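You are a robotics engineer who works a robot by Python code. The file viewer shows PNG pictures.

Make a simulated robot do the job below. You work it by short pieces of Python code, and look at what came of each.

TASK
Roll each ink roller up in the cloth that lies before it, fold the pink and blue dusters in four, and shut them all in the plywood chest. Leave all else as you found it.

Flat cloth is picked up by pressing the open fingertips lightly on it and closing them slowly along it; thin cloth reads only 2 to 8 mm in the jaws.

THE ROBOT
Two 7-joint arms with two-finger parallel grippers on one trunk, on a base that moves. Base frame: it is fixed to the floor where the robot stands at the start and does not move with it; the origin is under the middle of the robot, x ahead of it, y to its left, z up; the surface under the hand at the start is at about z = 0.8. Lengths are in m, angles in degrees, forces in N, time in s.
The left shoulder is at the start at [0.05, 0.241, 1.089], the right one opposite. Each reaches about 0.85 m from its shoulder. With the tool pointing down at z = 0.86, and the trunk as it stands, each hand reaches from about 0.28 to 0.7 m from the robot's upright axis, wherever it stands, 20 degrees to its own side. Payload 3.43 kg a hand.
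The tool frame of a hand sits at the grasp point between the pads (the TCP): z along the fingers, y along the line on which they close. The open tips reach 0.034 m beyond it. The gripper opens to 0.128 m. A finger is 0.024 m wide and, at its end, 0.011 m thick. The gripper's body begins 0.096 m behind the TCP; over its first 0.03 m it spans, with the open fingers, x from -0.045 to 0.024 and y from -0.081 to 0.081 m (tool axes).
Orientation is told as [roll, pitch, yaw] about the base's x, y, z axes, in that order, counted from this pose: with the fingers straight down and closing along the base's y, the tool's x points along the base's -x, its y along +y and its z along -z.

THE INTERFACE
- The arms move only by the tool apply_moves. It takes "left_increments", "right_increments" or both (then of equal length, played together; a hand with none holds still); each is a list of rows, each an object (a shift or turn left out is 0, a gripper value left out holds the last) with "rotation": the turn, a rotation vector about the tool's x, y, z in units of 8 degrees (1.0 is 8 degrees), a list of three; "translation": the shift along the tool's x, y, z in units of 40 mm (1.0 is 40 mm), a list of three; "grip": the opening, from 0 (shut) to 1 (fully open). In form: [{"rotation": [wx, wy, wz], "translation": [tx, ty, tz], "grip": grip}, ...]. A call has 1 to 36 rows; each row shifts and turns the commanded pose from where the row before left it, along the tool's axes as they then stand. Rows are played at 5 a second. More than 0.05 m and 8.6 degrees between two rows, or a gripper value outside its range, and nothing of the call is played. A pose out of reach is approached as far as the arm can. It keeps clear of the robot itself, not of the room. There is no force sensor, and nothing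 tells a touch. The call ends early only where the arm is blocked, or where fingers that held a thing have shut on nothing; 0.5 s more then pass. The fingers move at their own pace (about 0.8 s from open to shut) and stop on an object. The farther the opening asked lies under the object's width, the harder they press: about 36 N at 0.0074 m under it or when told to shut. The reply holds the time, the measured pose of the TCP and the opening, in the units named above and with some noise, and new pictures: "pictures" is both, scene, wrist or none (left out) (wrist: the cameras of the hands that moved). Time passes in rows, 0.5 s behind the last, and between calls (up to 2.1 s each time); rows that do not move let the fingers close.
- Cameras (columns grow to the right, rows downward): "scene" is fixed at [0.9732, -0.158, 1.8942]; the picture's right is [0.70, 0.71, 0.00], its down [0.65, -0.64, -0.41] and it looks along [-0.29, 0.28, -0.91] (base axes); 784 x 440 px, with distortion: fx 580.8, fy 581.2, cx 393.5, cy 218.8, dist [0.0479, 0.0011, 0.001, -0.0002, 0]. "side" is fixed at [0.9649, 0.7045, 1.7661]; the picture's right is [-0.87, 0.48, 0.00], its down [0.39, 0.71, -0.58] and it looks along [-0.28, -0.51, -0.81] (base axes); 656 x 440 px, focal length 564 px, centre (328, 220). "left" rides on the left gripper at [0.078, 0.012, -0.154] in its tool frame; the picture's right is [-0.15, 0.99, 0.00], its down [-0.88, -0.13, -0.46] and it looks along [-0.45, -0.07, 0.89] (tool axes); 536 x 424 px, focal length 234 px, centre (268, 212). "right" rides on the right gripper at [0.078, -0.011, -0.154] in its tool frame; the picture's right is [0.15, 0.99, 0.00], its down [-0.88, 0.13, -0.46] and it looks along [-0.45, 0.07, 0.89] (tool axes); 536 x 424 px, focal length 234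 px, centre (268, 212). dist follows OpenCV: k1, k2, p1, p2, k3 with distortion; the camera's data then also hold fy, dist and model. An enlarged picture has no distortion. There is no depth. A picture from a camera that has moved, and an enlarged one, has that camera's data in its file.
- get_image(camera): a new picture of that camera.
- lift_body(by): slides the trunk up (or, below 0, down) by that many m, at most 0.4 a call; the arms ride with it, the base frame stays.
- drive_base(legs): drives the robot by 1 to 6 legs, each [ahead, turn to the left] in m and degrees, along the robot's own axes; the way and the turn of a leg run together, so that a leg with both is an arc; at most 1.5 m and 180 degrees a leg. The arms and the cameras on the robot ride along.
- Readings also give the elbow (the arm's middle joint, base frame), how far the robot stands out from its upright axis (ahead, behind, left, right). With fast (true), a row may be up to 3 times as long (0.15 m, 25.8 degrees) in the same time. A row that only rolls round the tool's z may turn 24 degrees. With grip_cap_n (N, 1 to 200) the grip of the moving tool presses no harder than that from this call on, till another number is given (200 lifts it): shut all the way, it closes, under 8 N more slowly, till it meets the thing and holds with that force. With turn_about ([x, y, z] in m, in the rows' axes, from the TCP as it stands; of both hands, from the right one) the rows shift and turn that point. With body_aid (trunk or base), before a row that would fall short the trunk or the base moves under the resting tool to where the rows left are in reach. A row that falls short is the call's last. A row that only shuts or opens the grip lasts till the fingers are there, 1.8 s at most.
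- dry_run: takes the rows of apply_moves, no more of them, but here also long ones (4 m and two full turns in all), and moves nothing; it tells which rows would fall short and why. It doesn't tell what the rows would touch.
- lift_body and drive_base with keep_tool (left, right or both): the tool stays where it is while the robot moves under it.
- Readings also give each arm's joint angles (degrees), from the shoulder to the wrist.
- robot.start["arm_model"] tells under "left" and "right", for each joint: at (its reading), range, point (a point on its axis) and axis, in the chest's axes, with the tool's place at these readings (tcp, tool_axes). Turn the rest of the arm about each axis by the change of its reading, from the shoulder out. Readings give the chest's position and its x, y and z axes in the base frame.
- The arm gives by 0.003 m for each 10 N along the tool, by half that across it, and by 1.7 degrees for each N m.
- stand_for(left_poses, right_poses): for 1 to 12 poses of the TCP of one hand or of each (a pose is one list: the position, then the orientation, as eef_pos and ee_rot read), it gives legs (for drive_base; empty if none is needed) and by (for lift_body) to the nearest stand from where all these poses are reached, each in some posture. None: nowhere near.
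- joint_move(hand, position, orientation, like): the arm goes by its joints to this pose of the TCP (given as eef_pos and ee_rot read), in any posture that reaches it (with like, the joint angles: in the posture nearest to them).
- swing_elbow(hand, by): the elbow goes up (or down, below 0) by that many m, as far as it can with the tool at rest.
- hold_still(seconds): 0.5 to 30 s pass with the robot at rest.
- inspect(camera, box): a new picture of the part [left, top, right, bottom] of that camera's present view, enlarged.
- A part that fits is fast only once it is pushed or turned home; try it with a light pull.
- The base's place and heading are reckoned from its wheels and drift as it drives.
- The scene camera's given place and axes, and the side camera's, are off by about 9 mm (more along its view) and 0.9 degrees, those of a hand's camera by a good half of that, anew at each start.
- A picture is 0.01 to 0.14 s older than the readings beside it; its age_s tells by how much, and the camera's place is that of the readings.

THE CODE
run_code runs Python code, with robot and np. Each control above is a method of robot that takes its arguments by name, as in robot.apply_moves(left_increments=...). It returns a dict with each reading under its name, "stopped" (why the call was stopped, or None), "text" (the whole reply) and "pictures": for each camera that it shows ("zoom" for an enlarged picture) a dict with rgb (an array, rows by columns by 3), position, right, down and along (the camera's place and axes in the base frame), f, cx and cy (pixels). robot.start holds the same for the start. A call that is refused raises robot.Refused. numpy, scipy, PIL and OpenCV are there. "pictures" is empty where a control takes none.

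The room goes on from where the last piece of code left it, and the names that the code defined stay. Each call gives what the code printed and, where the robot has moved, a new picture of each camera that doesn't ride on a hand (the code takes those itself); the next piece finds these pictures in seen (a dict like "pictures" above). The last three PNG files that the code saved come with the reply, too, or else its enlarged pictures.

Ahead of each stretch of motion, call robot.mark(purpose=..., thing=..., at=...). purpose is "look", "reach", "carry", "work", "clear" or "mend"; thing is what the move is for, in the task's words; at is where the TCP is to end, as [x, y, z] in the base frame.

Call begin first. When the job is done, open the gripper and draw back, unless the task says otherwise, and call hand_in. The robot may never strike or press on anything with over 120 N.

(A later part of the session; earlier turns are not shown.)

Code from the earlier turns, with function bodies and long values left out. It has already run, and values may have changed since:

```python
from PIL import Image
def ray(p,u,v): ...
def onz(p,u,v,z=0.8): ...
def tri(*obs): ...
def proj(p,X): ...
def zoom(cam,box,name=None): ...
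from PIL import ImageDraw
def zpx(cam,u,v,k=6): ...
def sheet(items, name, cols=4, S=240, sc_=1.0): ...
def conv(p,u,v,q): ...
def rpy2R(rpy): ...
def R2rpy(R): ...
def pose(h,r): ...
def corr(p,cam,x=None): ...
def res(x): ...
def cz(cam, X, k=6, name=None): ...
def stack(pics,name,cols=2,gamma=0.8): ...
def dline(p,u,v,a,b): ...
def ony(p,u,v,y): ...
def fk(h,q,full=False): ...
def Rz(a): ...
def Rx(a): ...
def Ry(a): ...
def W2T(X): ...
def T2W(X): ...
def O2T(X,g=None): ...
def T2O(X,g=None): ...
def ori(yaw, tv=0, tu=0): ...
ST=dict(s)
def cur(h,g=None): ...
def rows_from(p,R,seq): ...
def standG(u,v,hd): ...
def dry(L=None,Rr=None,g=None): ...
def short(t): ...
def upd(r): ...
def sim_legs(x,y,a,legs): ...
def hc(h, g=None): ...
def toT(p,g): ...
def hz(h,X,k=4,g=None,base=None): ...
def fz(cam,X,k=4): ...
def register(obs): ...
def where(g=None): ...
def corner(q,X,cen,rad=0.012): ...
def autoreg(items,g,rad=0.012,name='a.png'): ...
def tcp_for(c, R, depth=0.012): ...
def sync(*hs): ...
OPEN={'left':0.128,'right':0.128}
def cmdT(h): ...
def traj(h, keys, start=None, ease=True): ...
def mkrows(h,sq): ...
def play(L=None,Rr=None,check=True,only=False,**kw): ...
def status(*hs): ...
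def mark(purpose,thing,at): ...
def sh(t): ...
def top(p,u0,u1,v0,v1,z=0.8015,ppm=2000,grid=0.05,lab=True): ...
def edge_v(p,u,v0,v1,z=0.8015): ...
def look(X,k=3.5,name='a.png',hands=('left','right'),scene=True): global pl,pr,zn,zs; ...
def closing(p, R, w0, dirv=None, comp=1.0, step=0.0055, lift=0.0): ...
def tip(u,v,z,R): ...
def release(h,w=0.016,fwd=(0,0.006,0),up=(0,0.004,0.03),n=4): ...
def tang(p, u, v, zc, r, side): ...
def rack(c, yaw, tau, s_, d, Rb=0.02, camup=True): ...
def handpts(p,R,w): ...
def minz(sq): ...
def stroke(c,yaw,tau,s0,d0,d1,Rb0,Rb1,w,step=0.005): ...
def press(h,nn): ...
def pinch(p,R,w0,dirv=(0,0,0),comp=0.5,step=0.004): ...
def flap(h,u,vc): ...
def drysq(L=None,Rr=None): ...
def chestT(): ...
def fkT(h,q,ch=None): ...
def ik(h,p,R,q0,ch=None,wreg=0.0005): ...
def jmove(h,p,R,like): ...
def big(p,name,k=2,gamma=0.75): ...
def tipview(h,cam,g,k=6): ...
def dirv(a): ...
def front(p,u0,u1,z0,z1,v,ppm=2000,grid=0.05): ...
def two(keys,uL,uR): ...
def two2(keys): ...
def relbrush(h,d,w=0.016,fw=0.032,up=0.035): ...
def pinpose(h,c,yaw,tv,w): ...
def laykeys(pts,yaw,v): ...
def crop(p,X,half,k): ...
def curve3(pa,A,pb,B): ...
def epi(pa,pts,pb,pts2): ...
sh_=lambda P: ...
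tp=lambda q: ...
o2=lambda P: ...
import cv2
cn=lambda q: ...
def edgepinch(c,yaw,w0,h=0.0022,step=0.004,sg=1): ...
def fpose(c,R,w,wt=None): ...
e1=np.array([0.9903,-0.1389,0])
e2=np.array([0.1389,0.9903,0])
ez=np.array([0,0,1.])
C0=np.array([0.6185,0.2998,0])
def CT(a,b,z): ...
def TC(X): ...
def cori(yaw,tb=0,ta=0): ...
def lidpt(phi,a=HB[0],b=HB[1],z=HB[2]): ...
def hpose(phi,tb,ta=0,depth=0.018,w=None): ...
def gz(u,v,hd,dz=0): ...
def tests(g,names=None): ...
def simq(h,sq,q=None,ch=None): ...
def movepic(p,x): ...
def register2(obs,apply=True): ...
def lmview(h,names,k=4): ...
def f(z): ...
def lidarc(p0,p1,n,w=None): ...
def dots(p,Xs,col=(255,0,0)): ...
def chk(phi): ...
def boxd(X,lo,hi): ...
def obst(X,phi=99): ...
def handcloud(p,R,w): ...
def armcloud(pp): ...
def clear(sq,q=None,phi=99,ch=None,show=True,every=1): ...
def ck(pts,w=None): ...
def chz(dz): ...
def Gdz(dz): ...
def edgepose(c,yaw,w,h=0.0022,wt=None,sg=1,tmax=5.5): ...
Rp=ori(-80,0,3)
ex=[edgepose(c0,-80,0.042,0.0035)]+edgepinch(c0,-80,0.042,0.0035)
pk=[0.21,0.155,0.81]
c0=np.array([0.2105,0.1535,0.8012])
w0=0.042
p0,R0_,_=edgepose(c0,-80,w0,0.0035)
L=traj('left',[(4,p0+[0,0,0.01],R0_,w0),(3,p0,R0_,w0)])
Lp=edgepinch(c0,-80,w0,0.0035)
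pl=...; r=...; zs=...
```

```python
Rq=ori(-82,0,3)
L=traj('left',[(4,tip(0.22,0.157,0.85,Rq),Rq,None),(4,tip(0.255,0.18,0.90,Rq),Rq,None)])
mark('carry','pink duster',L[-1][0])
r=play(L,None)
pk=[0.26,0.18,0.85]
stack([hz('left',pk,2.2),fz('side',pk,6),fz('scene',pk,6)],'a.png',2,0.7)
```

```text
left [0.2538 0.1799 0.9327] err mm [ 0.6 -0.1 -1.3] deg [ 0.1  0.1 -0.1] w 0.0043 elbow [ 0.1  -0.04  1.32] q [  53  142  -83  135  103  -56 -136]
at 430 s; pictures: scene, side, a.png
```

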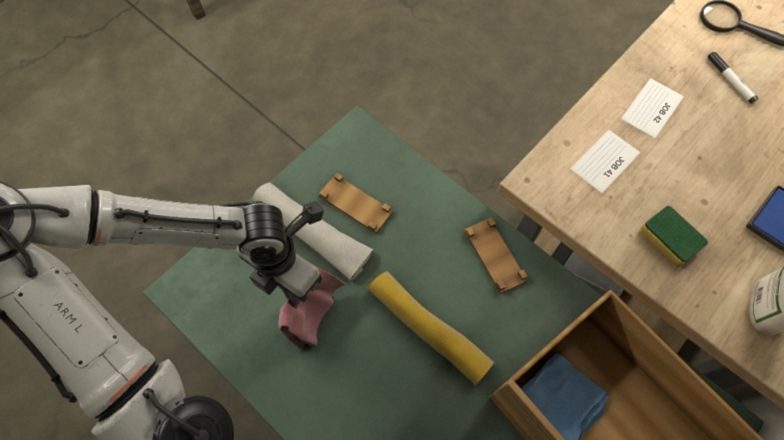

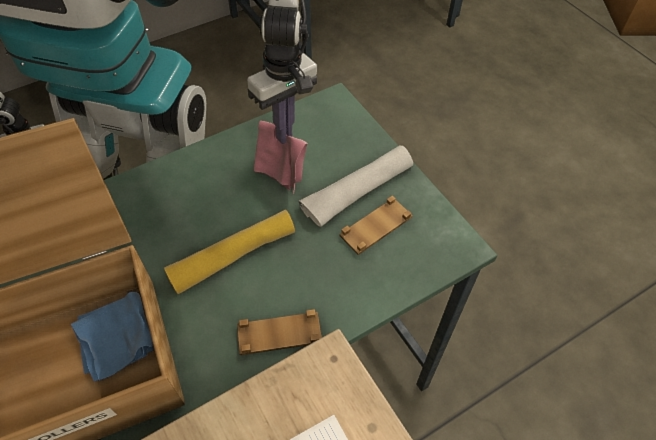

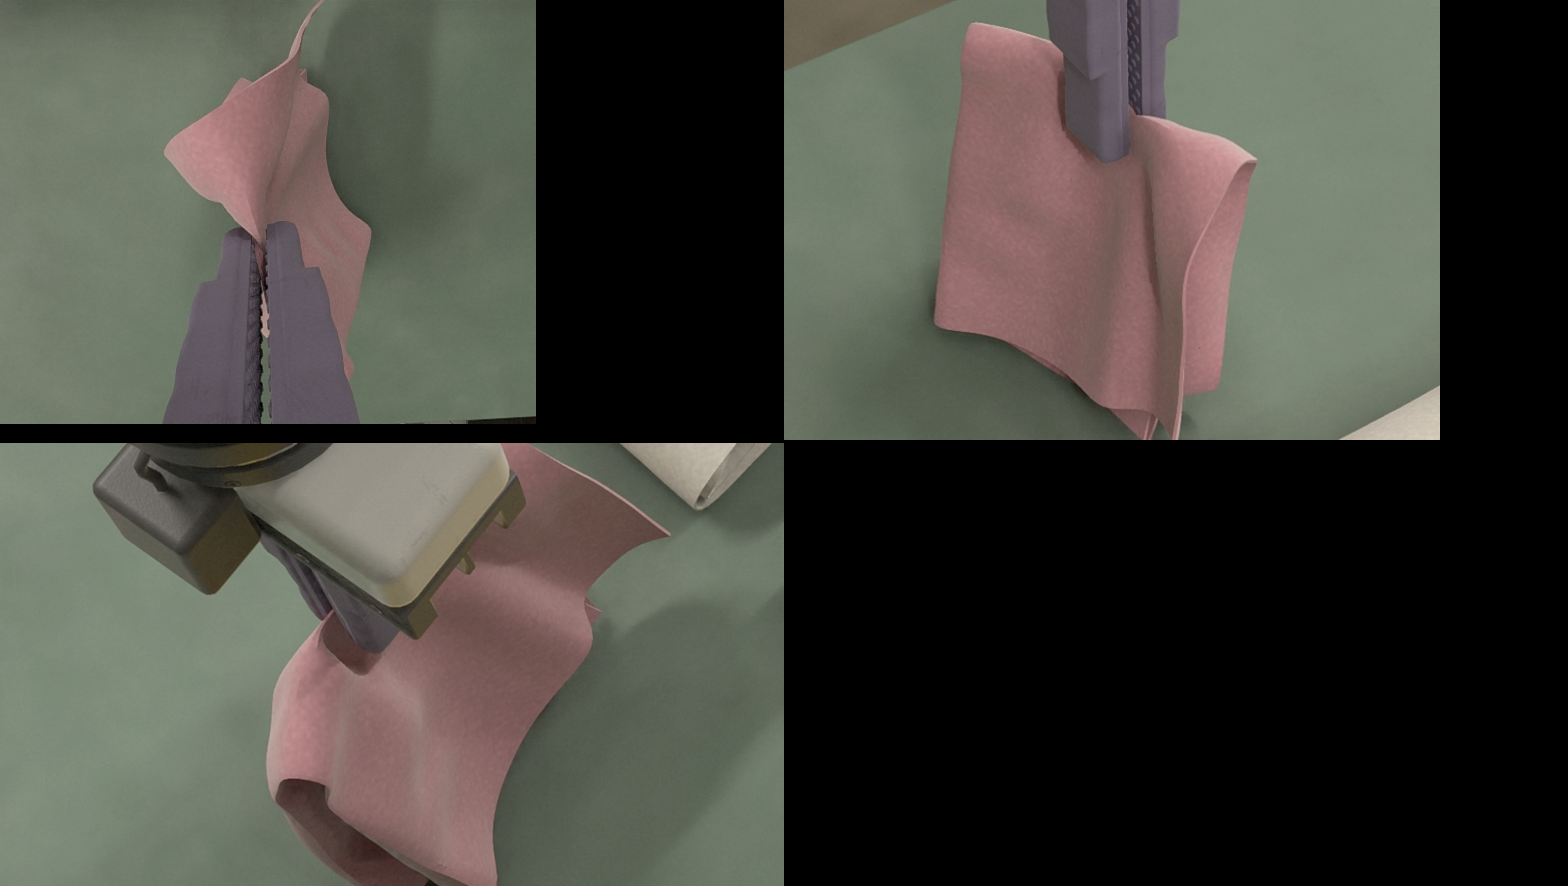

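```python
L=traj('left',[(5,tip(0.31,0.23,0.985,ori(-86,0,5)),ori(-86,0,5),None),(8,tip(*CT(-0.10,0.075,1.055),cori(-90,0,14)),cori(-90,0,14),None)])
o=clear(L,every=4);print(drysq(L,None))
mark('carry','pink duster',L[-1][0])
r=play(L,None)
if r is not None:
    X=CT(-0.09,0.075,1.0)
    zl=hz('left',X,2.5);zs=fz('side',X,5);zn=fz('scene',X,5)
    stack([zl,zs,zn],'a.png',2,0.7)
```

```text
3 arm 0.292 hand-lid 0.250 hand-wall 0.312 ik 0.0 [  52.  138.  -64.  129.  115.  -69. -137.] [ 0.11 -0.02  1.32]
7 arm 0.229 hand-lid 0.160 hand-wall 0.233 ik 0.0 [  40.  118.  -37.  114.  118.  -80. -130.] [0.13 0.09 1.3 ]
11 arm 0.188 hand-lid 0.104 hand-wall 0.158 ik 0.0 [ -16.  119.   12.   88.  129.  -77. -139.] [0.24 0.18 1.33]
12 arm 0.189 hand-lid 0.107 hand-wall 0.154 ik 0.0 [ -21.  122.   16.   84.  131.  -76. -141.] [0.25 0.19 1.33]
MIN arm 0.188 hand-lid 0.103 hand-wall 0.154
every row is in reach
left [0.5229 0.3882 1.0873] err mm [ 1.1 -0.9 -0.7] deg [0.  0.2 0. ] w 0.0041 elbow [0.25 0.19 1.32] q [ -24  118   22   84  126  -79 -138]
at 435 s; pictures: scene, side, a.png
```

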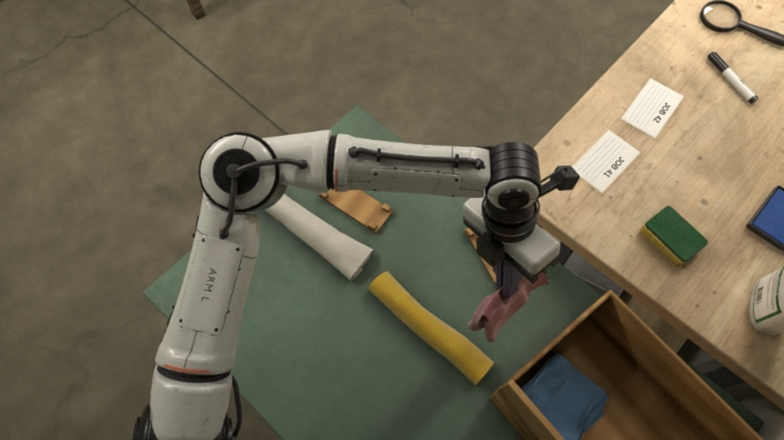

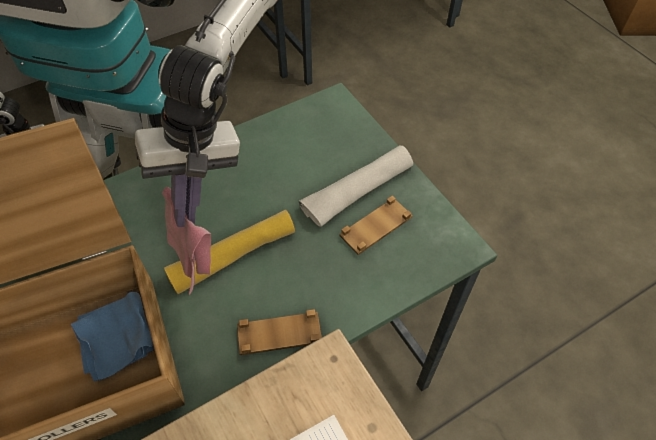

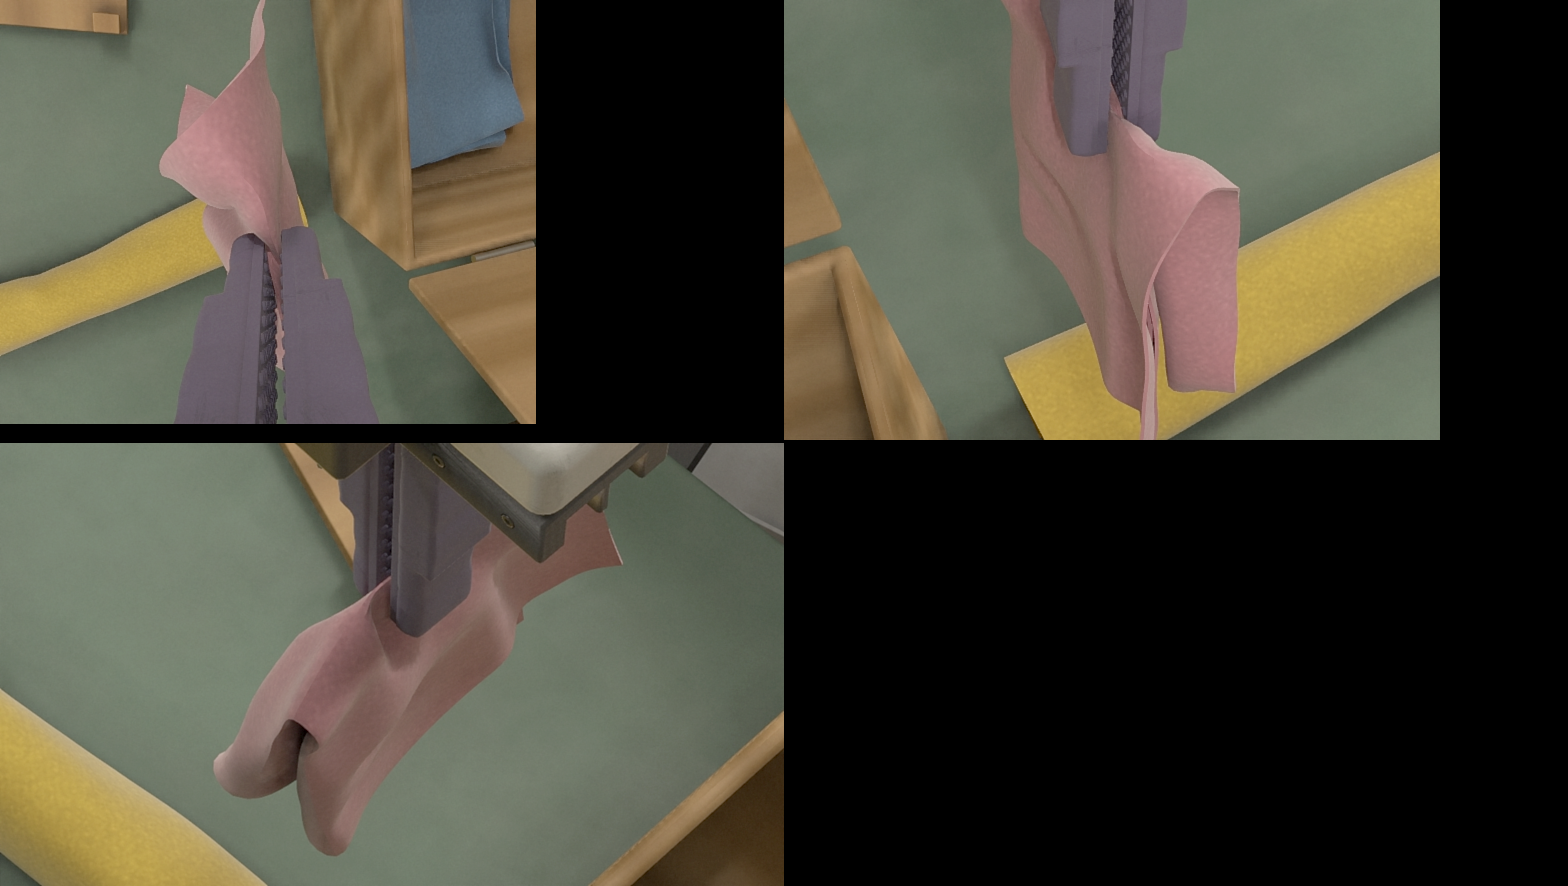

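```python
La=traj('left',ck([(5,0.03,0.11,1.075,-90,-2,27),(6,0.185,0.105,1.03,-90,-3,43),(6,0.285,0.092,0.945,-90,-3,54)]))
Lb=traj('left',ck([(4,0.26,0.092,0.90,-90,-3,49),(4,0.215,0.09,0.878,-90,-3,40),(4,0.175,0.088,0.853,-90,-2,29),(3,0.155,0.088,0.835,-90,-2,22)]),start=La[-1])
o=clear(La+Lb,every=3);print(drysq(La+Lb,None))
p,R=cmdT('left')[:2];q0=np.array(ST['left_joint angles'],float)
for seed in ([120,70,-110,84,105,-92,-127],[140,65,-130,84,115,-85,-135],[150,62,-147,84,126,-79,-138]):
    qa,e=ik('left',p,R,seed);print(qa.round(),round(e,2))
    tr=np.array([fkT('left',q0+(qa-q0)*s)[0]-p for s in np.linspace(0,1,9)]);print(tr.round(3).T)
```

```text
2 arm 0.180 hand-lid 0.110 hand-wall 0.137 ik 0.0 [ -36.  125.   30.   75.  137.  -75. -142.] [0.29 0.21 1.32]
5 arm 0.156 hand-lid 0.112 hand-wall 0.140 ik 0.0 [ -48.  132.   38.   66.  147.  -69. -145.] [0.34 0.22 1.32]
8 arm 0.112 hand-lid 0.103 hand-wall 0.142 ik 0.0 [ -57.  135.   44.   64.  153.  -59. -147.] [0.38 0.23 1.3 ]
11 arm 0.071 hand-lid 0.091 hand-wall 0.112 ik 0.0 [ -66.  140.   47.   63.  162.  -49. -153.] [0.41 0.24 1.27]
14 arm 0.019 hand-lid 0.073 hand-wall 0.064 ik 3.5 [ -66.  145.   41.   72.  164.  -28. -150.] [0.43 0.24 1.28]
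17 arm -0.000 hand-lid 0.065 hand-wall 0.034 ik 5.3 [ -66.  147.   38.   76.  164.  -21. -148.] [0.45 0.23 1.28]
20 arm -0.000 hand-lid 0.060 hand-wall 0.052 ik 5.6 [ -66.  147.   34.   78.  164.  -19. -149.] [0.45 0.23 1.28]
23 arm 0.008 hand-lid 0.058 hand-wall 0.047 ik 4.3 [ -66.  147.   31.   77.  164.  -24. -150.] [0.44 0.23 1.28]
26 arm 0.017 hand-lid 0.055 hand-wall 0.034 ik 3.1 [ -66.  147.   28.   76.  164.  -28. -151.] [0.44 0.23 1.28]
29 arm 0.021 hand-lid 0.051 hand-wall 0.021 ik 3.1 [ -66.  147.   26.   76.  160.  -30. -149.] [0.44 0.23 1.27]
31 arm 0.019 hand-lid 0.050 hand-wall 0.017 ik 3.5 [ -66.  147.   26.   76.  154.  -31. -143.] [0.44 0.23 1.27]
MIN arm -0.001 hand-lid 0.050 hand-wall 0.017
left hand would fall short: row 13, 14, 15, 16, 17 (row 13: joint 1, 5 at its end (1 is at the shoulder); short by 0.017 m and 2.0 degrees)
[ 123.   74. -108.   84.  107.  -95. -131.] 0.0
[[ 0.001 -0.067 -0.11  -0.122 -0.107 -0.075 -0.039 -0.011  0.   ]
 [-0.001  0.016  0.018  0.012  0.005 -0.002 -0.007 -0.007 -0.   ]
 [-0.001  0.006 -0.008 -0.032 -0.054 -0.064 -0.058 -0.036 -0.   ]]
[ 141.   71. -132.   84.  114.  -89. -133.] 0.0
[[ 0.001 -0.072 -0.113 -0.116 -0.088 -0.046 -0.009  0.009  0.   ]
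 [-0.001  0.017  0.016  0.008 -0.003 -0.013 -0.018 -0.014  0.   ]
 [-0.001  0.002 -0.019 -0.05  -0.074 -0.08  -0.069 -0.042 -0.   ]]
[ 151.   67. -147.   84.  120.  -84. -136.] 0.0
[[ 0.001 -0.074 -0.111 -0.104 -0.065 -0.017  0.017  0.026  0.   ]
 [-0.001  0.016  0.014  0.002 -0.012 -0.025 -0.031 -0.022  0.   ]
 [-0.001 -0.002 -0.03  -0.065 -0.089 -0.092 -0.077 -0.046  0.   ]]
at 435 s; pictures: scene, side
```

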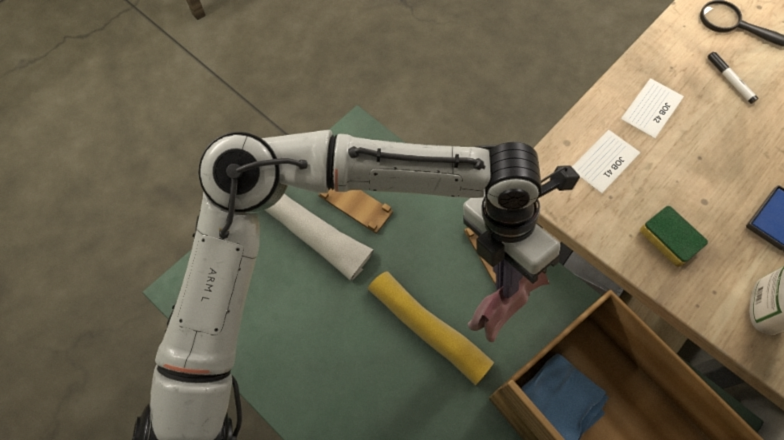

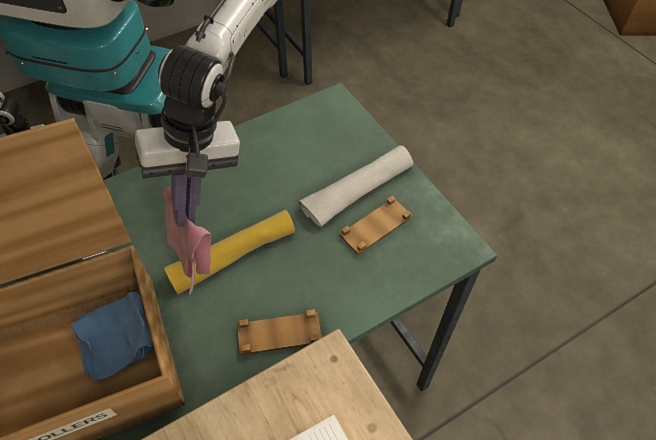

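```python
for dzz,da in ((0.02,0.02),(0.03,0.03),(0.0,0.0)):
  pt=p+dzz*ez+da*e1+0.015*e2
  for seed in ([85,80,-70,84,95,-92,-122],[100,76,-85,84,100,-92,-125],[115,74,-100,84,105,-92,-127]):
    qa,e=ik('left',pt,R,seed)
    S=np.linspace(0,1,21);F=[fkT('left',q0+(qa-q0)*s) for s in S]
    dev=np.array([f[0]-p for f in F]);tl=max(np.degrees(np.arccos(f[1][:,2]@R[:,2])) for f in F)
    cl=min(min(obst(handcloud(f[0],f[1],0.01))[0].min(),obst(armcloud(f[2]))[0].min()-0.05) for f in F)
    print(dzz,qa.round(),round(e,1),'dev',dev.min(0).round(3),dev.max(0).round(3),'tilt',round(tl),'lid',round(cl,3),'elbow',F[-1][2][3].round(2))
```

```text
0.02 [  95.   68.  -68.   77.   96. -106. -130.] 0.0 dev [-0.119 -0.001 -0.046] [0.022 0.023 0.02 ] tilt 10 lid 0.105 elbow [0.28 0.24 1.2 ]
0.02 [ 106.   69.  -83.   77.  101. -102. -130.] 0.0 dev [-0.119 -0.001 -0.053] [0.022 0.023 0.02 ] tilt 12 lid 0.105 elbow [0.27 0.23 1.22]
0.02 [ 117.   68.  -99.   77.  106.  -98. -131.] 0.0 dev [-0.12  -0.001 -0.062] [0.022 0.023 0.02 ] tilt 15 lid 0.105 elbow [0.27 0.23 1.24]
0.03 [  97.   65.  -68.   76.   96. -107. -129.] 0.0 dev [-0.117 -0.001 -0.046] [0.032 0.024 0.03 ] tilt 11 lid 0.105 elbow [0.29 0.24 1.21]
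0.03 [ 107.   67.  -83.   76.  101. -103. -129.] 0.0 dev [-0.118 -0.001 -0.052] [0.032 0.023 0.03 ] tilt 13 lid 0.105 elbow [0.28 0.24 1.23]
0.03 [ 118.   66.  -99.   76.  106.  -99. -130.] 0.0 dev [-0.118 -0.001 -0.062] [0.032 0.023 0.03 ] tilt 16 lid 0.105 elbow [0.28 0.23 1.25]
0.0 [  92.   71.  -68.   80.   96. -104. -132.] 0.0 dev [-0.121 -0.001 -0.049] [0.002 0.023 0.008] tilt 9 lid 0.105 elbow [0.26 0.23 1.2 ]
0.0 [ 104.   72.  -83.   80.  101. -100. -132.] 0.0 dev [-0.124 -0.001 -0.056] [0.002 0.023 0.007] tilt 11 lid 0.105 elbow [0.25 0.23 1.21]
0.0 [ 116.   72. -100.   80.  105.  -96. -133.] 0.0 dev [-0.124 -0.001 -0.065] [0.002 0.022 0.007] tilt 13 lid 0.105 elbow [0.25 0.22 1.23]
at 435 s; pictures: none, as the robot has not moved
```

```python
Rt=cori(-90,0,19);pt=tip(*CT(-0.06,0.09,1.07),Rt)
def laypush():
    return ck([(4,0.03,0.098,1.06,-90,0,20),(5,0.088,0.094,0.97,-90,-1,21),(4,0.118,0.09,0.917,-90,-2,23),(4,0.165,0.09,0.893,-90,-2,30),(4,0.215,0.09,0.865,-90,-3,39),(4,0.255,0.09,0.84,-90,-3,45)])
for seed in ([60,80,-45,84,90,-92,-122],[72,80,-55,84,92,-92,-122],[85,80,-70,84,95,-92,-122]):
    qa,e=ik('left',pt,Rt,seed)
    S=np.linspace(0,1,21);F=[fkT('left',q0+(qa-q0)*s) for s in S];dev=np.array([f[0]-p for f in F])
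    print(qa.round(),round(e,1),'dev',dev.min(0).round(3),dev.max(0).round(3),'elbow',F[-1][2][3].round(2))
    o=clear(traj('left',laypush(),start=(pt,Rt,0.004)),qa,every=9)
```

```text
[  78.   65.  -44.   79.   90. -108. -128.] 0.0 dev [-0.109 -0.001 -0.038] [0.039 0.024 0.014] elbow [0.29 0.24 1.17]
8 arm 0.070 hand-lid 0.075 hand-wall 0.074 ik 0.0 [  72.   47.  -50.   72.   82.  -93. -123.] [0.38 0.25 1.13]
17 arm 0.032 hand-lid 0.059 hand-wall 0.036 ik 0.0 [  62.   39.  -49.   64.   82.  -75. -129.] [0.41 0.23 1.08]
24 arm -0.004 hand-lid 0.054 hand-wall 0.040 ik 0.0 [  57.   28.  -45.   49.   87.  -61. -144.] [0.46 0.21 1.04]
MIN arm -0.004 hand-lid 0.054 hand-wall 0.036
[  84.   67.  -53.   79.   94. -105. -129.] 0.0 dev [-0.109 -0.001 -0.04 ] [0.039 0.024 0.014] elbow [0.28 0.24 1.18]
8 arm 0.073 hand-lid 0.075 hand-wall 0.074 ik 0.0 [  76.   49.  -59.   72.   87.  -90. -123.] [0.37 0.25 1.14]
17 arm 0.036 hand-lid 0.059 hand-wall 0.036 ik 0.0 [  66.   41.  -57.   64.   88.  -71. -129.] [0.41 0.24 1.09]
24 arm 0.000 hand-lid 0.054 hand-wall 0.040 ik 0.0 [  60.   30.  -52.   49.   93.  -58. -144.] [0.46 0.22 1.05]
MIN arm 0.000 hand-lid 0.054 hand-wall 0.036
[  93.   69.  -67.   79.   99. -101. -129.] 0.0 dev [-0.111 -0.001 -0.045] [0.039 0.024 0.014] elbow [0.27 0.24 1.2 ]
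8 arm 0.075 hand-lid 0.075 hand-wall 0.074 ik 0.0 [  83.   51.  -71.   72.   94.  -84. -123.] [0.37 0.25 1.16]
17 arm 0.040 hand-lid 0.059 hand-wall 0.036 ik 0.0 [  72.   43.  -69.   64.   96.  -66. -129.] [0.4  0.25 1.11]
24 arm 0.006 hand-lid 0.054 hand-wall 0.040 ik 0.0 [  64.   32.  -64.   49.  103.  -54. -144.] [0.45 0.22 1.07]
MIN arm 0.006 hand-lid 0.054 hand-wall 0.036
at 435 s; pictures: none, as the robot has not moved
```

```python
qa,e=ik('left',pt,Rt,[78,80,-62,84,94,-92,-122]);print(qa.round())
mark('carry','pink duster',pt)
w_=OPEN['left']
r=jmove('left',pt,Rt,qa);print(OPEN)
X=CT(-0.05,0.09,1.0)
zl=hz('left',X,2.2);zs=fz('side',X,4);zn=fz('scene',X,4)
stack([zl,zs,zn],'a.png',2,0.7)
```

```text
[  88.   68.  -60.   79.   96. -103. -129.]
left [0.5605 0.3982 1.1023] err mm [0. 0. 0.] deg [0. 0. 0.] w 0.0041 elbow [0.28 0.24 1.18] q [  85   67  -56   79   95 -104 -128]
{'left': np.float64(0.0), 'right': np.float64(0.02)}
at 440 s; pictures: scene, side, a.png
```

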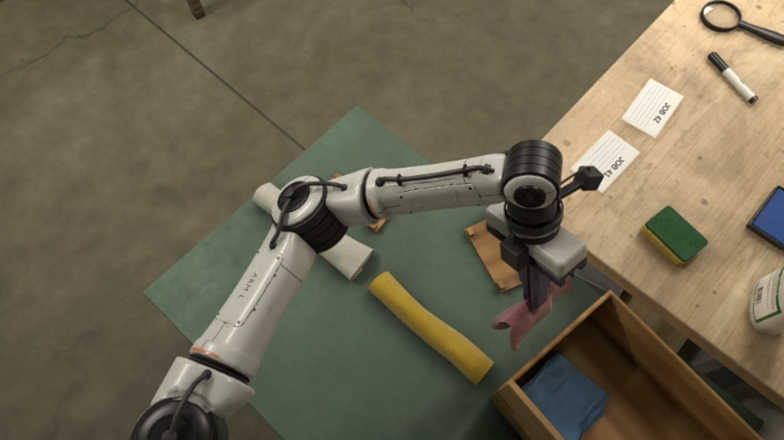

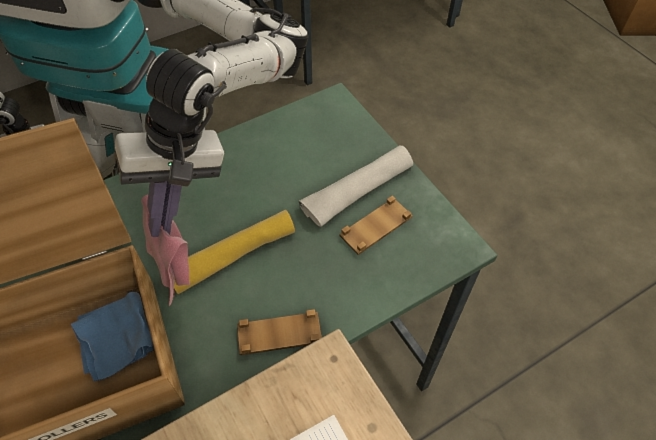

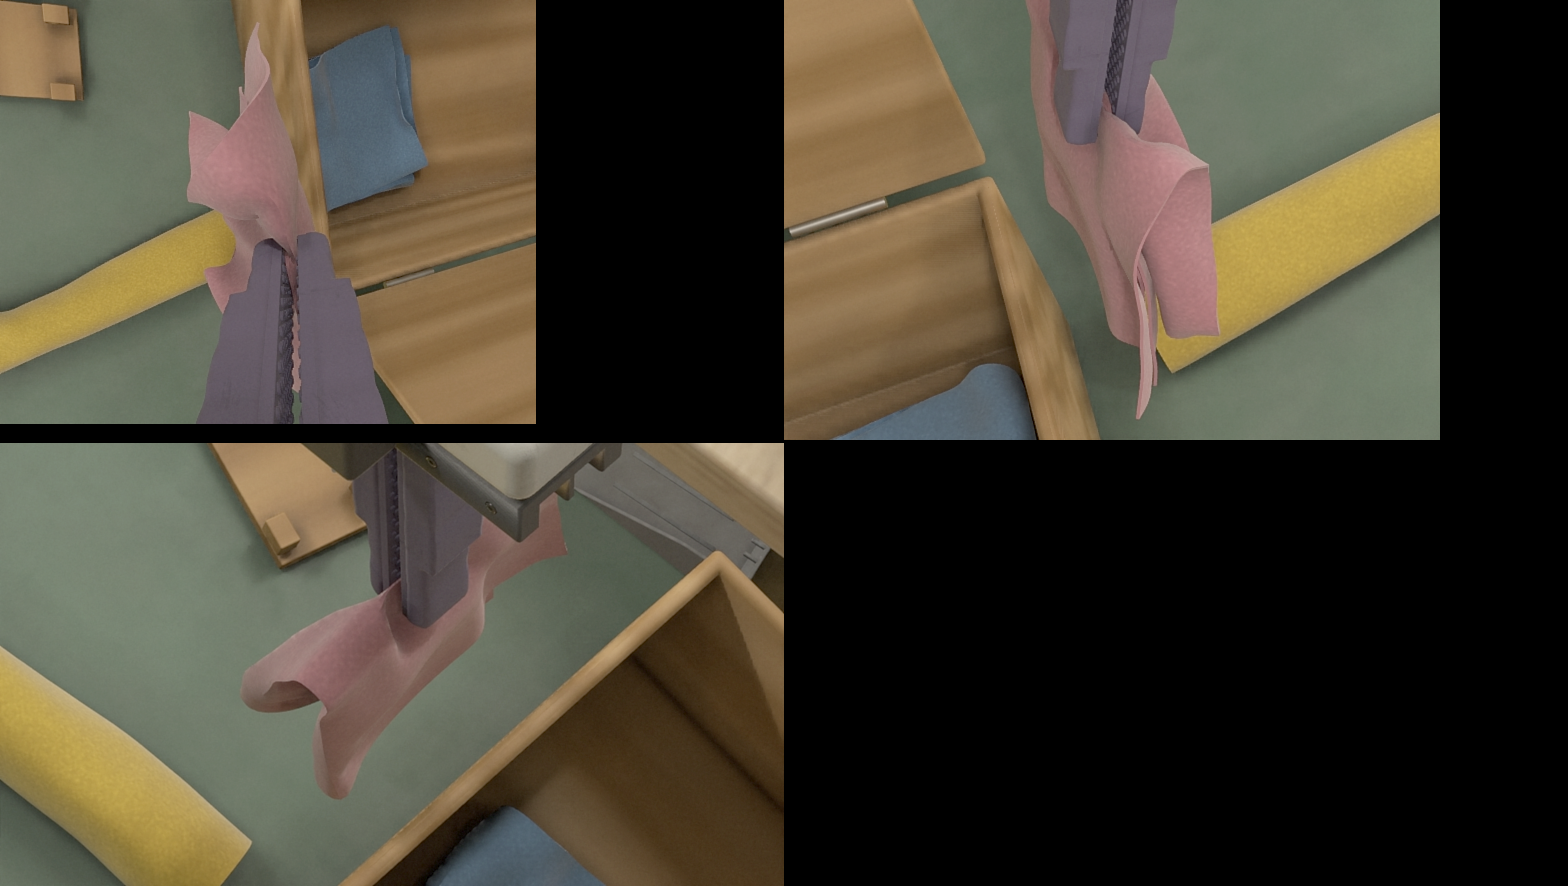

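```python
p,R=cmdT('left')[:2]
def laypush(tb=-7):
    return ck([(4,0.03,0.098,1.06,-90,0,20),(5,0.088,0.094,0.97,-90,-2,21),(4,0.118,0.092,0.917,-90,tb*0.5,23),(4,0.165,0.092,0.893,-90,tb*0.7,30),(4,0.215,0.092,0.865,-90,tb*0.9,39),(4,0.255,0.092,0.84,-90,tb,46)])
for seed in (ST['left_joint angles'],[100,68,-80,79,100,-98,-128],[115,68,-100,79,106,-94,-128],[130,66,-120,79,112,-88,-128]):
    qa,e=ik('left',p,R,seed);print(qa.round(),fkT('left',qa)[2][3].round(3))
    o=clear(traj('left',laypush()),qa,every=13)
```

```text
[  85.   67.  -56.   79.   95. -104. -128.] [0.28  0.239 1.183]
12 arm 0.060 hand-lid 0.071 hand-wall 0.070 ik 0.0 [  73.   45.  -61.   66.   88.  -83. -127.] [0.39 0.25 1.12]
24 arm 0.002 hand-lid 0.065 hand-wall 0.035 ik 0.0 [  63.   26.  -52.   38.   99.  -63. -153.] [0.48 0.21 1.06]
MIN arm 0.002 hand-lid 0.064 hand-wall 0.035
[ 101.   70.  -78.   79.  102.  -98. -129.] [0.268 0.233 1.211]
12 arm 0.064 hand-lid 0.071 hand-wall 0.070 ik 0.0 [  84.   48.  -82.   66.  101.  -74. -127.] [0.39 0.25 1.16]
24 arm 0.010 hand-lid 0.065 hand-wall 0.035 ik 0.0 [  68.   29.  -70.   38.  115.  -58. -155.] [0.47 0.22 1.08]
MIN arm 0.010 hand-lid 0.064 hand-wall 0.035
[ 116.   70.  -98.   79.  109.  -93. -131.] [0.262 0.227 1.235]
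12 arm 0.065 hand-lid 0.071 hand-wall 0.070 ik 0.0 [  94.   48. -100.   66.  112.  -68. -129.] [0.39 0.25 1.19]
24 arm 0.014 hand-lid 0.065 hand-wall 0.035 ik 0.0 [  73.   30.  -85.   38.  129.  -54. -157.] [0.47 0.23 1.1 ]
MIN arm 0.014 hand-lid 0.064 hand-wall 0.035
[ 130.   68. -118.   79.  115.  -88. -133.] [0.259 0.22  1.26 ]
12 arm 0.065 hand-lid 0.071 hand-wall 0.070 ik 0.0 [ 102.   46. -116.   66.  124.  -62. -133.] [0.39 0.25 1.22]
24 arm 0.015 hand-lid 0.065 hand-wall 0.035 ik 0.0 [  77.   30.  -98.   38.  142.  -52. -161.] [0.48 0.23 1.12]
MIN arm 0.015 hand-lid 0.064 hand-wall 0.035
at 440 s; pictures: none, as the robot has not moved
```

```python
qs={'now':np.array(ST['left_joint angles'],float),'up':ik('left',p,R,[115,68,-100,79,106,-94,-128])[0]}
for nm,qa in qs.items():
  for ta in (48,53,57):
    for tb in (0,-4,-8):
      sq=traj('left',ck([(4,0.03,0.098,1.06,-90,0,20),(5,0.088,0.094,0.97,-90,0,22),(4,0.118,0.092,0.917,-90,tb*0.5,26),(4,0.165,0.092,0.893,-90,tb*0.7,ta-19),(4,0.215,0.092,0.865,-90,tb*0.9,ta-8),(4,0.255,0.092,0.84,-90,tb,ta)]))
      o=clear(sq[::2],qa,show=False);print(nm,ta,tb,[round(min(x[k] for x in o),3) for k in range(3)],o[-1][4].round())
```

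```text
now 48 0 [np.float64(0.002), np.float64(0.049), np.float64(0.035)] [  57.   33.  -54.   55.   94.  -52. -142.]
now 48 -4 [np.float64(0.006), np.float64(0.058), np.float64(0.035)] [  59.   30.  -52.   47.   98.  -58. -149.]
now 48 -8 [np.float64(0.004), np.float64(0.067), np.float64(0.032)] [  62.   26.  -51.   36.  101.  -64. -157.]
now 53 0 [np.float64(0.007), np.float64(0.049), np.float64(0.025)] [  53.   34.  -50.   55.   99.  -49. -148.]
now 53 -4 [np.float64(0.011), np.float64(0.057), np.float64(0.025)] [  56.   31.  -49.   47.  102.  -56. -155.]
now 53 -8 [np.float64(0.011), np.float64(0.066), np.float64(0.025)] [  59.   27.  -48.   36.  105.  -62. -162.]
now 57 0 [np.float64(0.006), np.float64(0.049), np.float64(0.014)] [  51.   34.  -48.   55.  103.  -48. -153.]
now 57 -4 [np.float64(0.006), np.float64(0.057), np.float64(0.013)] [  53.   31.  -46.   47.  106.  -55. -160.]
now 57 -8 [np.float64(0.007), np.float64(0.065), np.float64(0.012)] [  57.   27.  -45.   35.  108.  -62. -166.]
up 48 0 [np.float64(0.013), np.float64(0.049), np.float64(0.035)] [  71.   37.  -87.   55.  123.  -40. -148.]
up 48 -4 [np.float64(0.017), np.float64(0.058), np.float64(0.035)] [  71.   34.  -84.   47.  127.  -47. -154.]
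up 48 -8 [np.float64(0.015), np.float64(0.067), np.float64(0.032)] [  71.   29.  -83.   36.  131.  -56. -161.]
up 53 0 [np.float64(0.017), np.float64(0.049), np.float64(0.025)] [  67.   38.  -82.   55.  128.  -38. -155.]
up 53 -4 [np.float64(0.022), np.float64(0.057), np.float64(0.025)] [  67.   35.  -81.   47.  132.  -46. -161.]
up 53 -8 [np.float64(0.022), np.float64(0.066), np.float64(0.025)] [  68.   30.  -79.   36.  135.  -55. -167.]
up 57 0 [np.float64(0.008), np.float64(0.049), np.float64(0.014)] [  64.   39.  -78.   55.  132.  -37. -161.]
up 57 -4 [np.float64(0.007), np.float64(0.057), np.float64(0.013)] [  64.   36.  -77.   47.  136.  -45. -167.]
up 57 -8 [np.float64(0.007), np.float64(0.065), np.float64(0.012)] [  66.   31.  -76.   35.  138.  -54. -172.]
at 440 s; pictures: none, as the robot has not moved
```

```python
mark('carry','pink duster',CT(0.214,0.092,0.865))
r=upd(robot.swing_elbow(hand='left',by=0.06));status('left')
L=traj('left',ck([(4,0.03,0.098,1.06,-90,0,19),(5,0.078,0.094,0.97,-90,0,19),(4,0.102,0.092,0.919,-90,-1,22),(4,0.15,0.092,0.894,-90,-2,29),(4,0.2,0.092,0.867,-90,-3,38),(4,0.238,0.092,0.843,-90,-3,45)]))
o=clear(L,every=5)
if min(min(x[:3]) for x in o)>0.012:
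    r=play(L,None)
    X=CT(0.2,0.1,0.83)
    zl=hz('left',X,1.7);zs=fz('side',X,4)
    stack([zl,zs],'a.png',2,0.6)
```

```text
left [0.561  0.3984 1.1022] err mm [ 0.5  0.2 -0.1] deg [0. 0. 0.] w 0.0041 elbow [0.26 0.23 1.24] q [ 120   69 -105   79  111  -91 -131]
4 arm 0.125 hand-lid 0.091 hand-wall 0.116 ik 0.0 [ 114.   55. -105.   71.  113.  -83. -127.] [0.34 0.24 1.26]
9 arm 0.071 hand-lid 0.071 hand-wall 0.067 ik 0.0 [ 104.   52. -107.   73.  111.  -70. -125.] [0.36 0.25 1.23]
14 arm 0.060 hand-lid 0.063 hand-wall 0.056 ik 0.0 [  95.   49. -106.   70.  114.  -61. -129.] [0.38 0.25 1.2 ]
19 arm 0.046 hand-lid 0.059 hand-wall 0.029 ik 0.0 [  85.   43. -100.   62.  121.  -51. -138.] [0.41 0.25 1.16]
24 arm 0.026 hand-lid 0.056 hand-wall 0.042 ik 0.0 [  75.   37.  -92.   52.  129.  -45. -150.] [0.44 0.24 1.12]
MIN arm 0.026 hand-lid 0.056 hand-wall 0.028
left [0.8429 0.3623 0.8664] err mm [-0.5 -0.6 -0.6] deg [-0.1  0.2  0. ] w 0.0041 elbow [0.44 0.24 1.11] q [  75   38  -91   53  127  -45 -149]
at 447 s; pictures: scene, side, a.png
```

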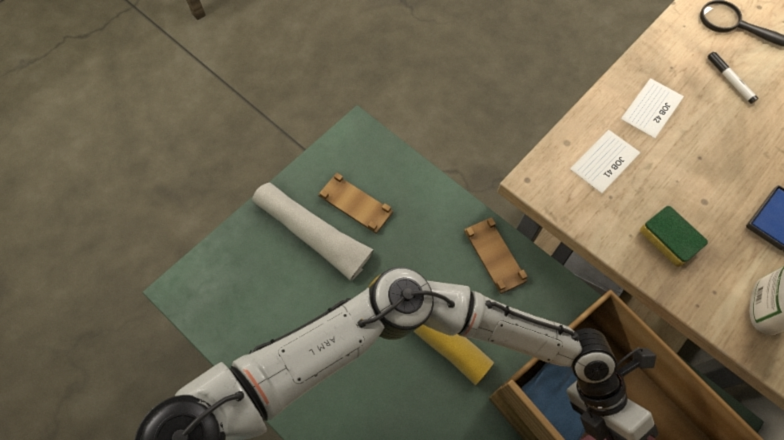

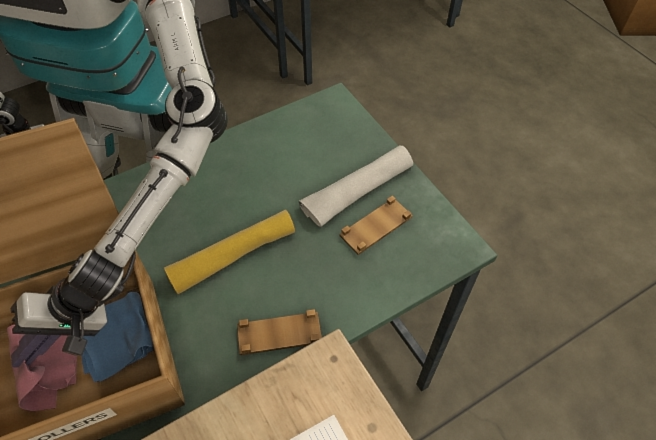

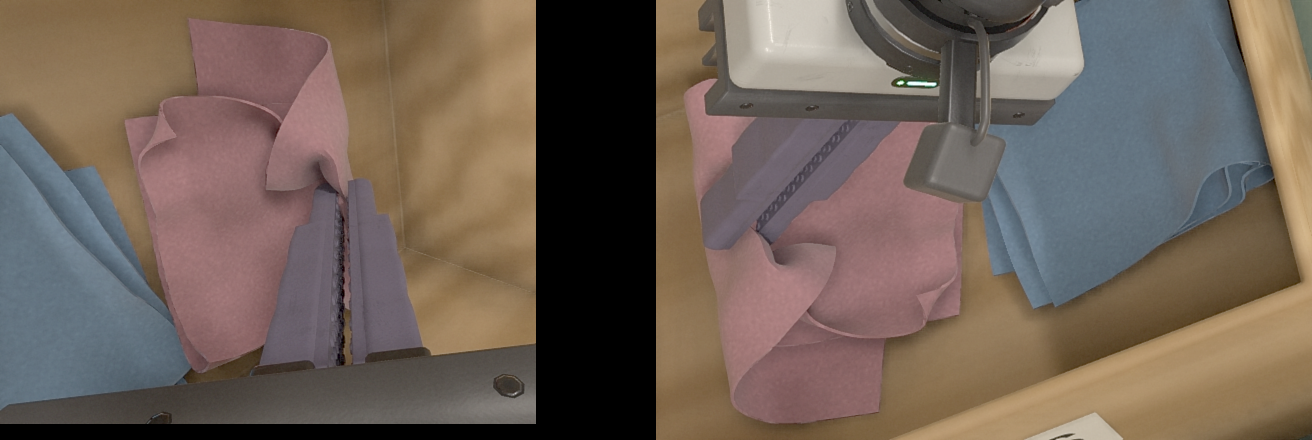

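```python
L=traj('left',ck([(2,0.241,0.092,0.846,-90,-3,45)],0.012)+ck([(4,0.244,0.092,0.853,-90,-3,45)],0.03))
o=clear(L,every=6)
mark('clear','pink duster',L[-1][0])
r=play(L,None)
X=CT(0.23,0.1,0.83)
zl=hz('left',X,1.7);zs=fz('side',X,4)
stack([zl,zs],'a.png',2,0.6)
```

```text
5 arm 0.024 hand-lid 0.056 hand-wall 0.042 ik 0.0 [  76.   37.  -92.   53.  127.  -46. -148.] [0.44 0.24 1.12]
MIN arm 0.024 hand-lid 0.056 hand-wall 0.042
left [0.849  0.3619 0.8767] err mm [-0.4 -0.2 -0.3] deg [-0.1  0.2  0. ] w 0.0302 elbow [0.44 0.24 1.12] q [  76   37  -91   53  126  -46 -148]
at 449 s; pictures: scene, side, a.png
```

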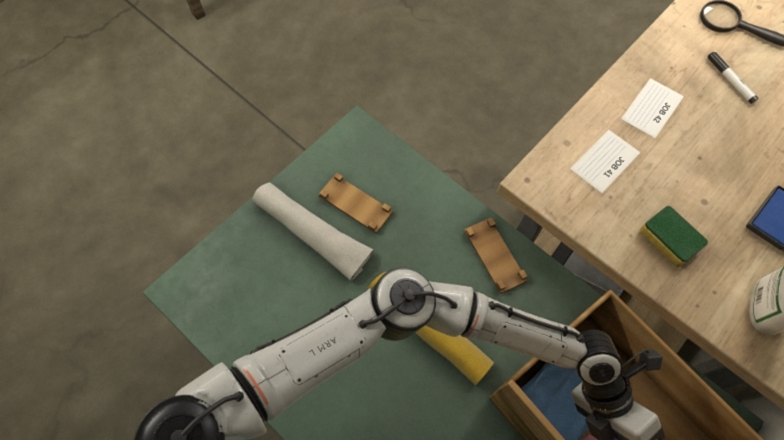

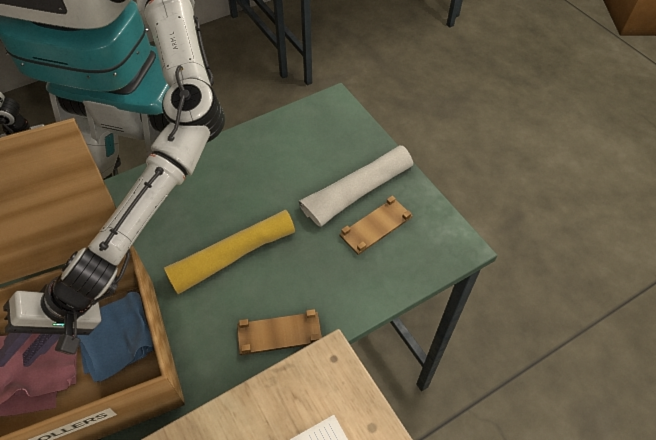

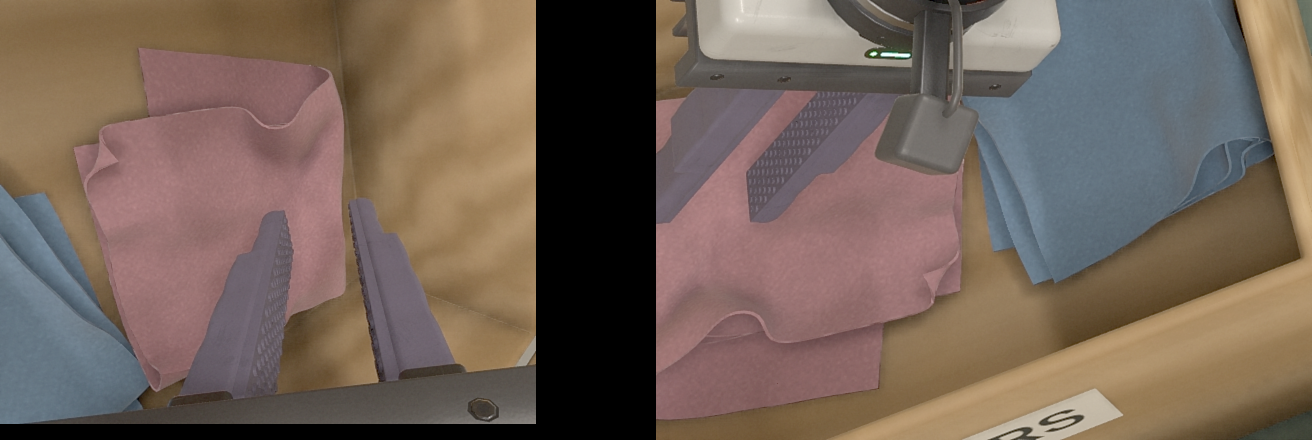

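```python
def topC(p,a0,a1,b0,b1,z,ppm=2400):
    A,B=np.meshgrid(np.arange(a0,a1,1/ppm),np.arange(b1,b0,-1/ppm));X=C0+A[...,None]*e1+B[...,None]*e2+z*ez
    uv=proj(p,X.reshape(-1,3)).reshape(*A.shape,2).astype(np.float32);im=cv2.remap(p['rgb'],uv[...,0],uv[...,1],cv2.INTER_LINEAR)
    im=Image.fromarray(im);d=ImageDraw.Draw(im)
    for a in np.arange(np.ceil(a0/0.05)*0.05,a1,0.05):
        d.text(((a-a0)*ppm+2,2),'%.2f'%a)
        for b in np.arange(np.ceil(b0/0.05)*0.05,b1,0.05):
            x,y=(a-a0)*ppm,(b1-b)*ppm;d.line([x-3,y,x+3,y],fill='cyan');d.line([x,y-3,x,y+3],fill='cyan');d.text((2,y-12),'%.2f'%b)
    return dict(rgb=np.array(im))
pl=hz('left',CT(0.22,0.11,0.82),1.5);z2=hz('left',CT(0.18,0.15,0.82),4);z3=fz('side',CT(0.19,0.14,0.82),6)
stack([topC(pl,0.08,0.33,0,0.25,0.814),topC(zs,0.08,0.33,0,0.25,0.814),z2,z3],'a.png',2,0.6)
```

```text
at 449 s; pictures: a.png
```

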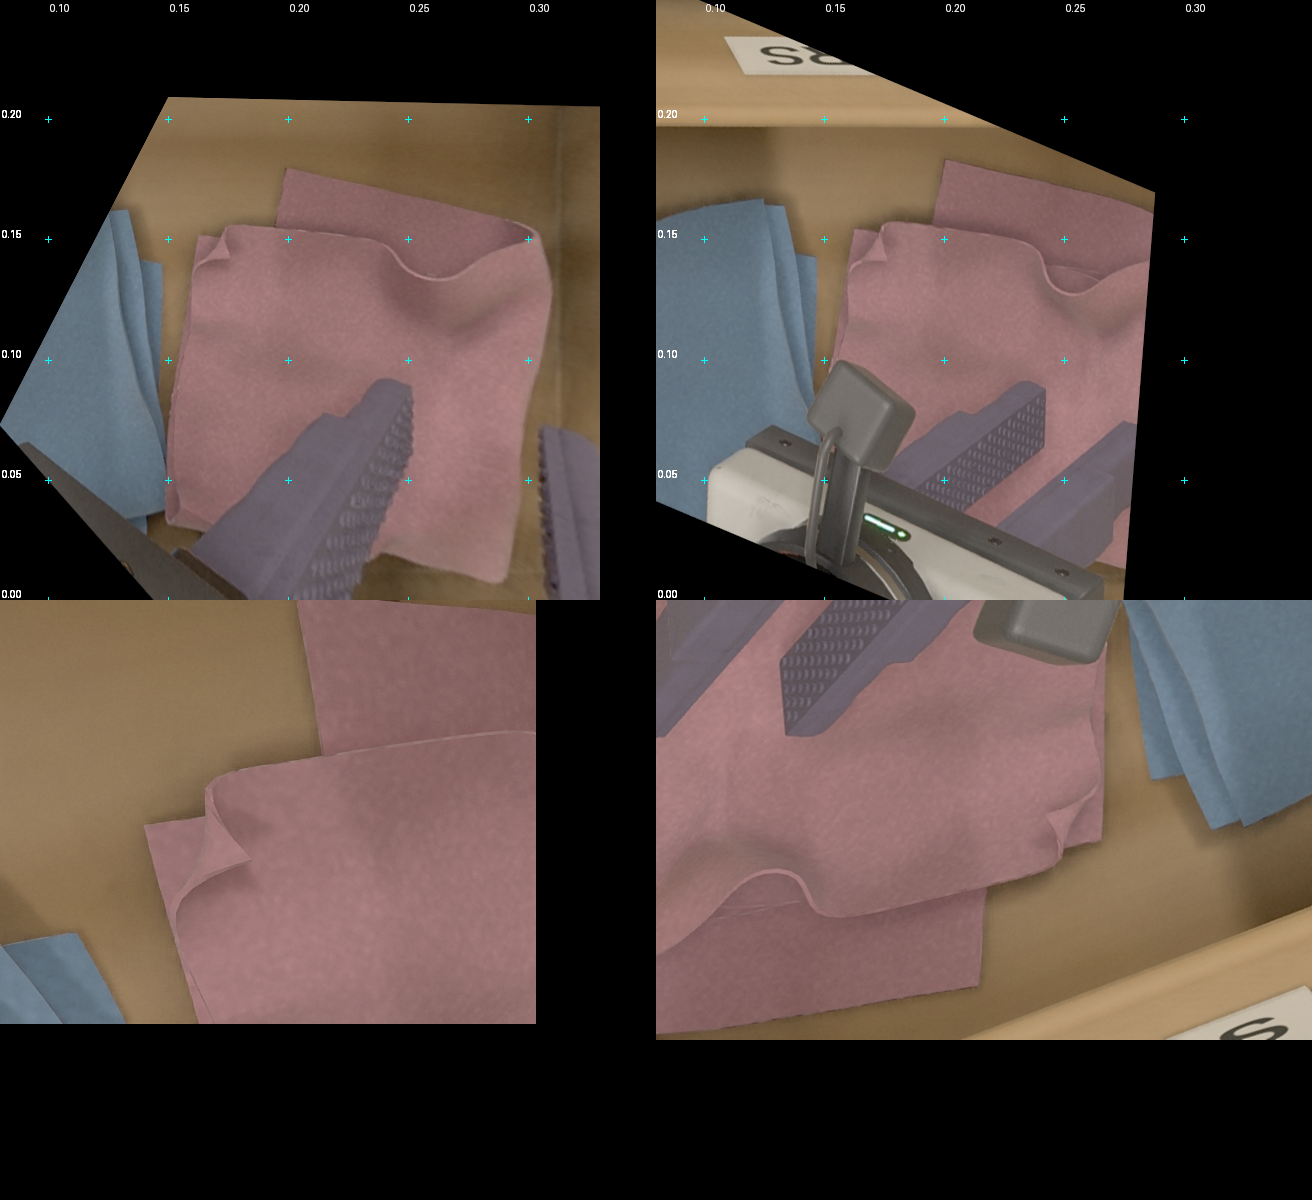

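```python
x,y,hd=where();print(x,y,hd)
hz_=fz('side',[x+0.05,y+0.08,0.8],2.6)
stack([hz_,fz('side',[x-0.08,y+0.15,0.78],5)],'a.png',2,0.7)
def bestclear(S,W,r=0.05):
    S=np.array(S);W=np.array(W);d=np.linalg.norm(W-S);n=(W-S)/d
    if d>0.6: return -1,0
    m=(0.31**2-0.3**2+d*d)/(2*d);rad=np.sqrt(0.31**2-m*m);h=np.cross(ez,n);h/=np.linalg.norm(h);up=np.cross(n,h);best=(-1,0)
    for t in range(-30,80,5):
        E=S+n*m+rad*(np.cos(np.radians(t))*h+np.sin(np.radians(t))*up)
        c=min(z.min() for z in obst(np.r_[np.linspace(S,E,12),np.linspace(E,W,16)]))-r
        best=max(best,(c,t))
    return best
print('now',bestclear(fkT('left',np.array(ST['left_joint angles']))[2][1],CT(0.147,0.09,1.08)),fkT('left',np.array(ST['left_joint angles']))[2][1])
for vs in (-0.05,-0.02,0.0,0.02,0.04):
    print(vs,[ '%.2f: %.3f(%d)'%((us,)+bestclear([us,vs,1.188],CT(0.147,0.09,1.08))) for us in (0.36,0.40,0.44,0.48,0.52)])
```

```text
0.5104719914770393 -0.2601567670784259 44.233679251256525
now (np.float64(-0.04512417026867617), -5) [ 0.3787 -0.0556  1.1816]
-0.05 ['0.36: -1.000(0)', '0.40: -0.034(5)', '0.44: -0.023(10)', '0.48: -0.017(15)', '0.52: -0.013(70)']
-0.02 ['0.36: -0.024(10)', '0.40: -0.008(10)', '0.44: 0.000(15)', '0.48: 0.004(20)', '0.52: 0.005(25)']
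0.0 ['0.36: -0.006(10)', '0.40: 0.007(15)', '0.44: 0.014(20)', '0.48: 0.018(20)', '0.52: 0.019(25)']
0.02 ['0.36: 0.009(15)', '0.40: 0.020(20)', '0.44: 0.027(20)', '0.48: 0.031(25)', '0.52: 0.032(25)']
0.04 ['0.36: 0.023(20)', '0.40: 0.033(20)', '0.44: 0.040(25)', '0.48: 0.044(30)', '0.52: 0.045(30)']
at 449 s; pictures: a.png
```

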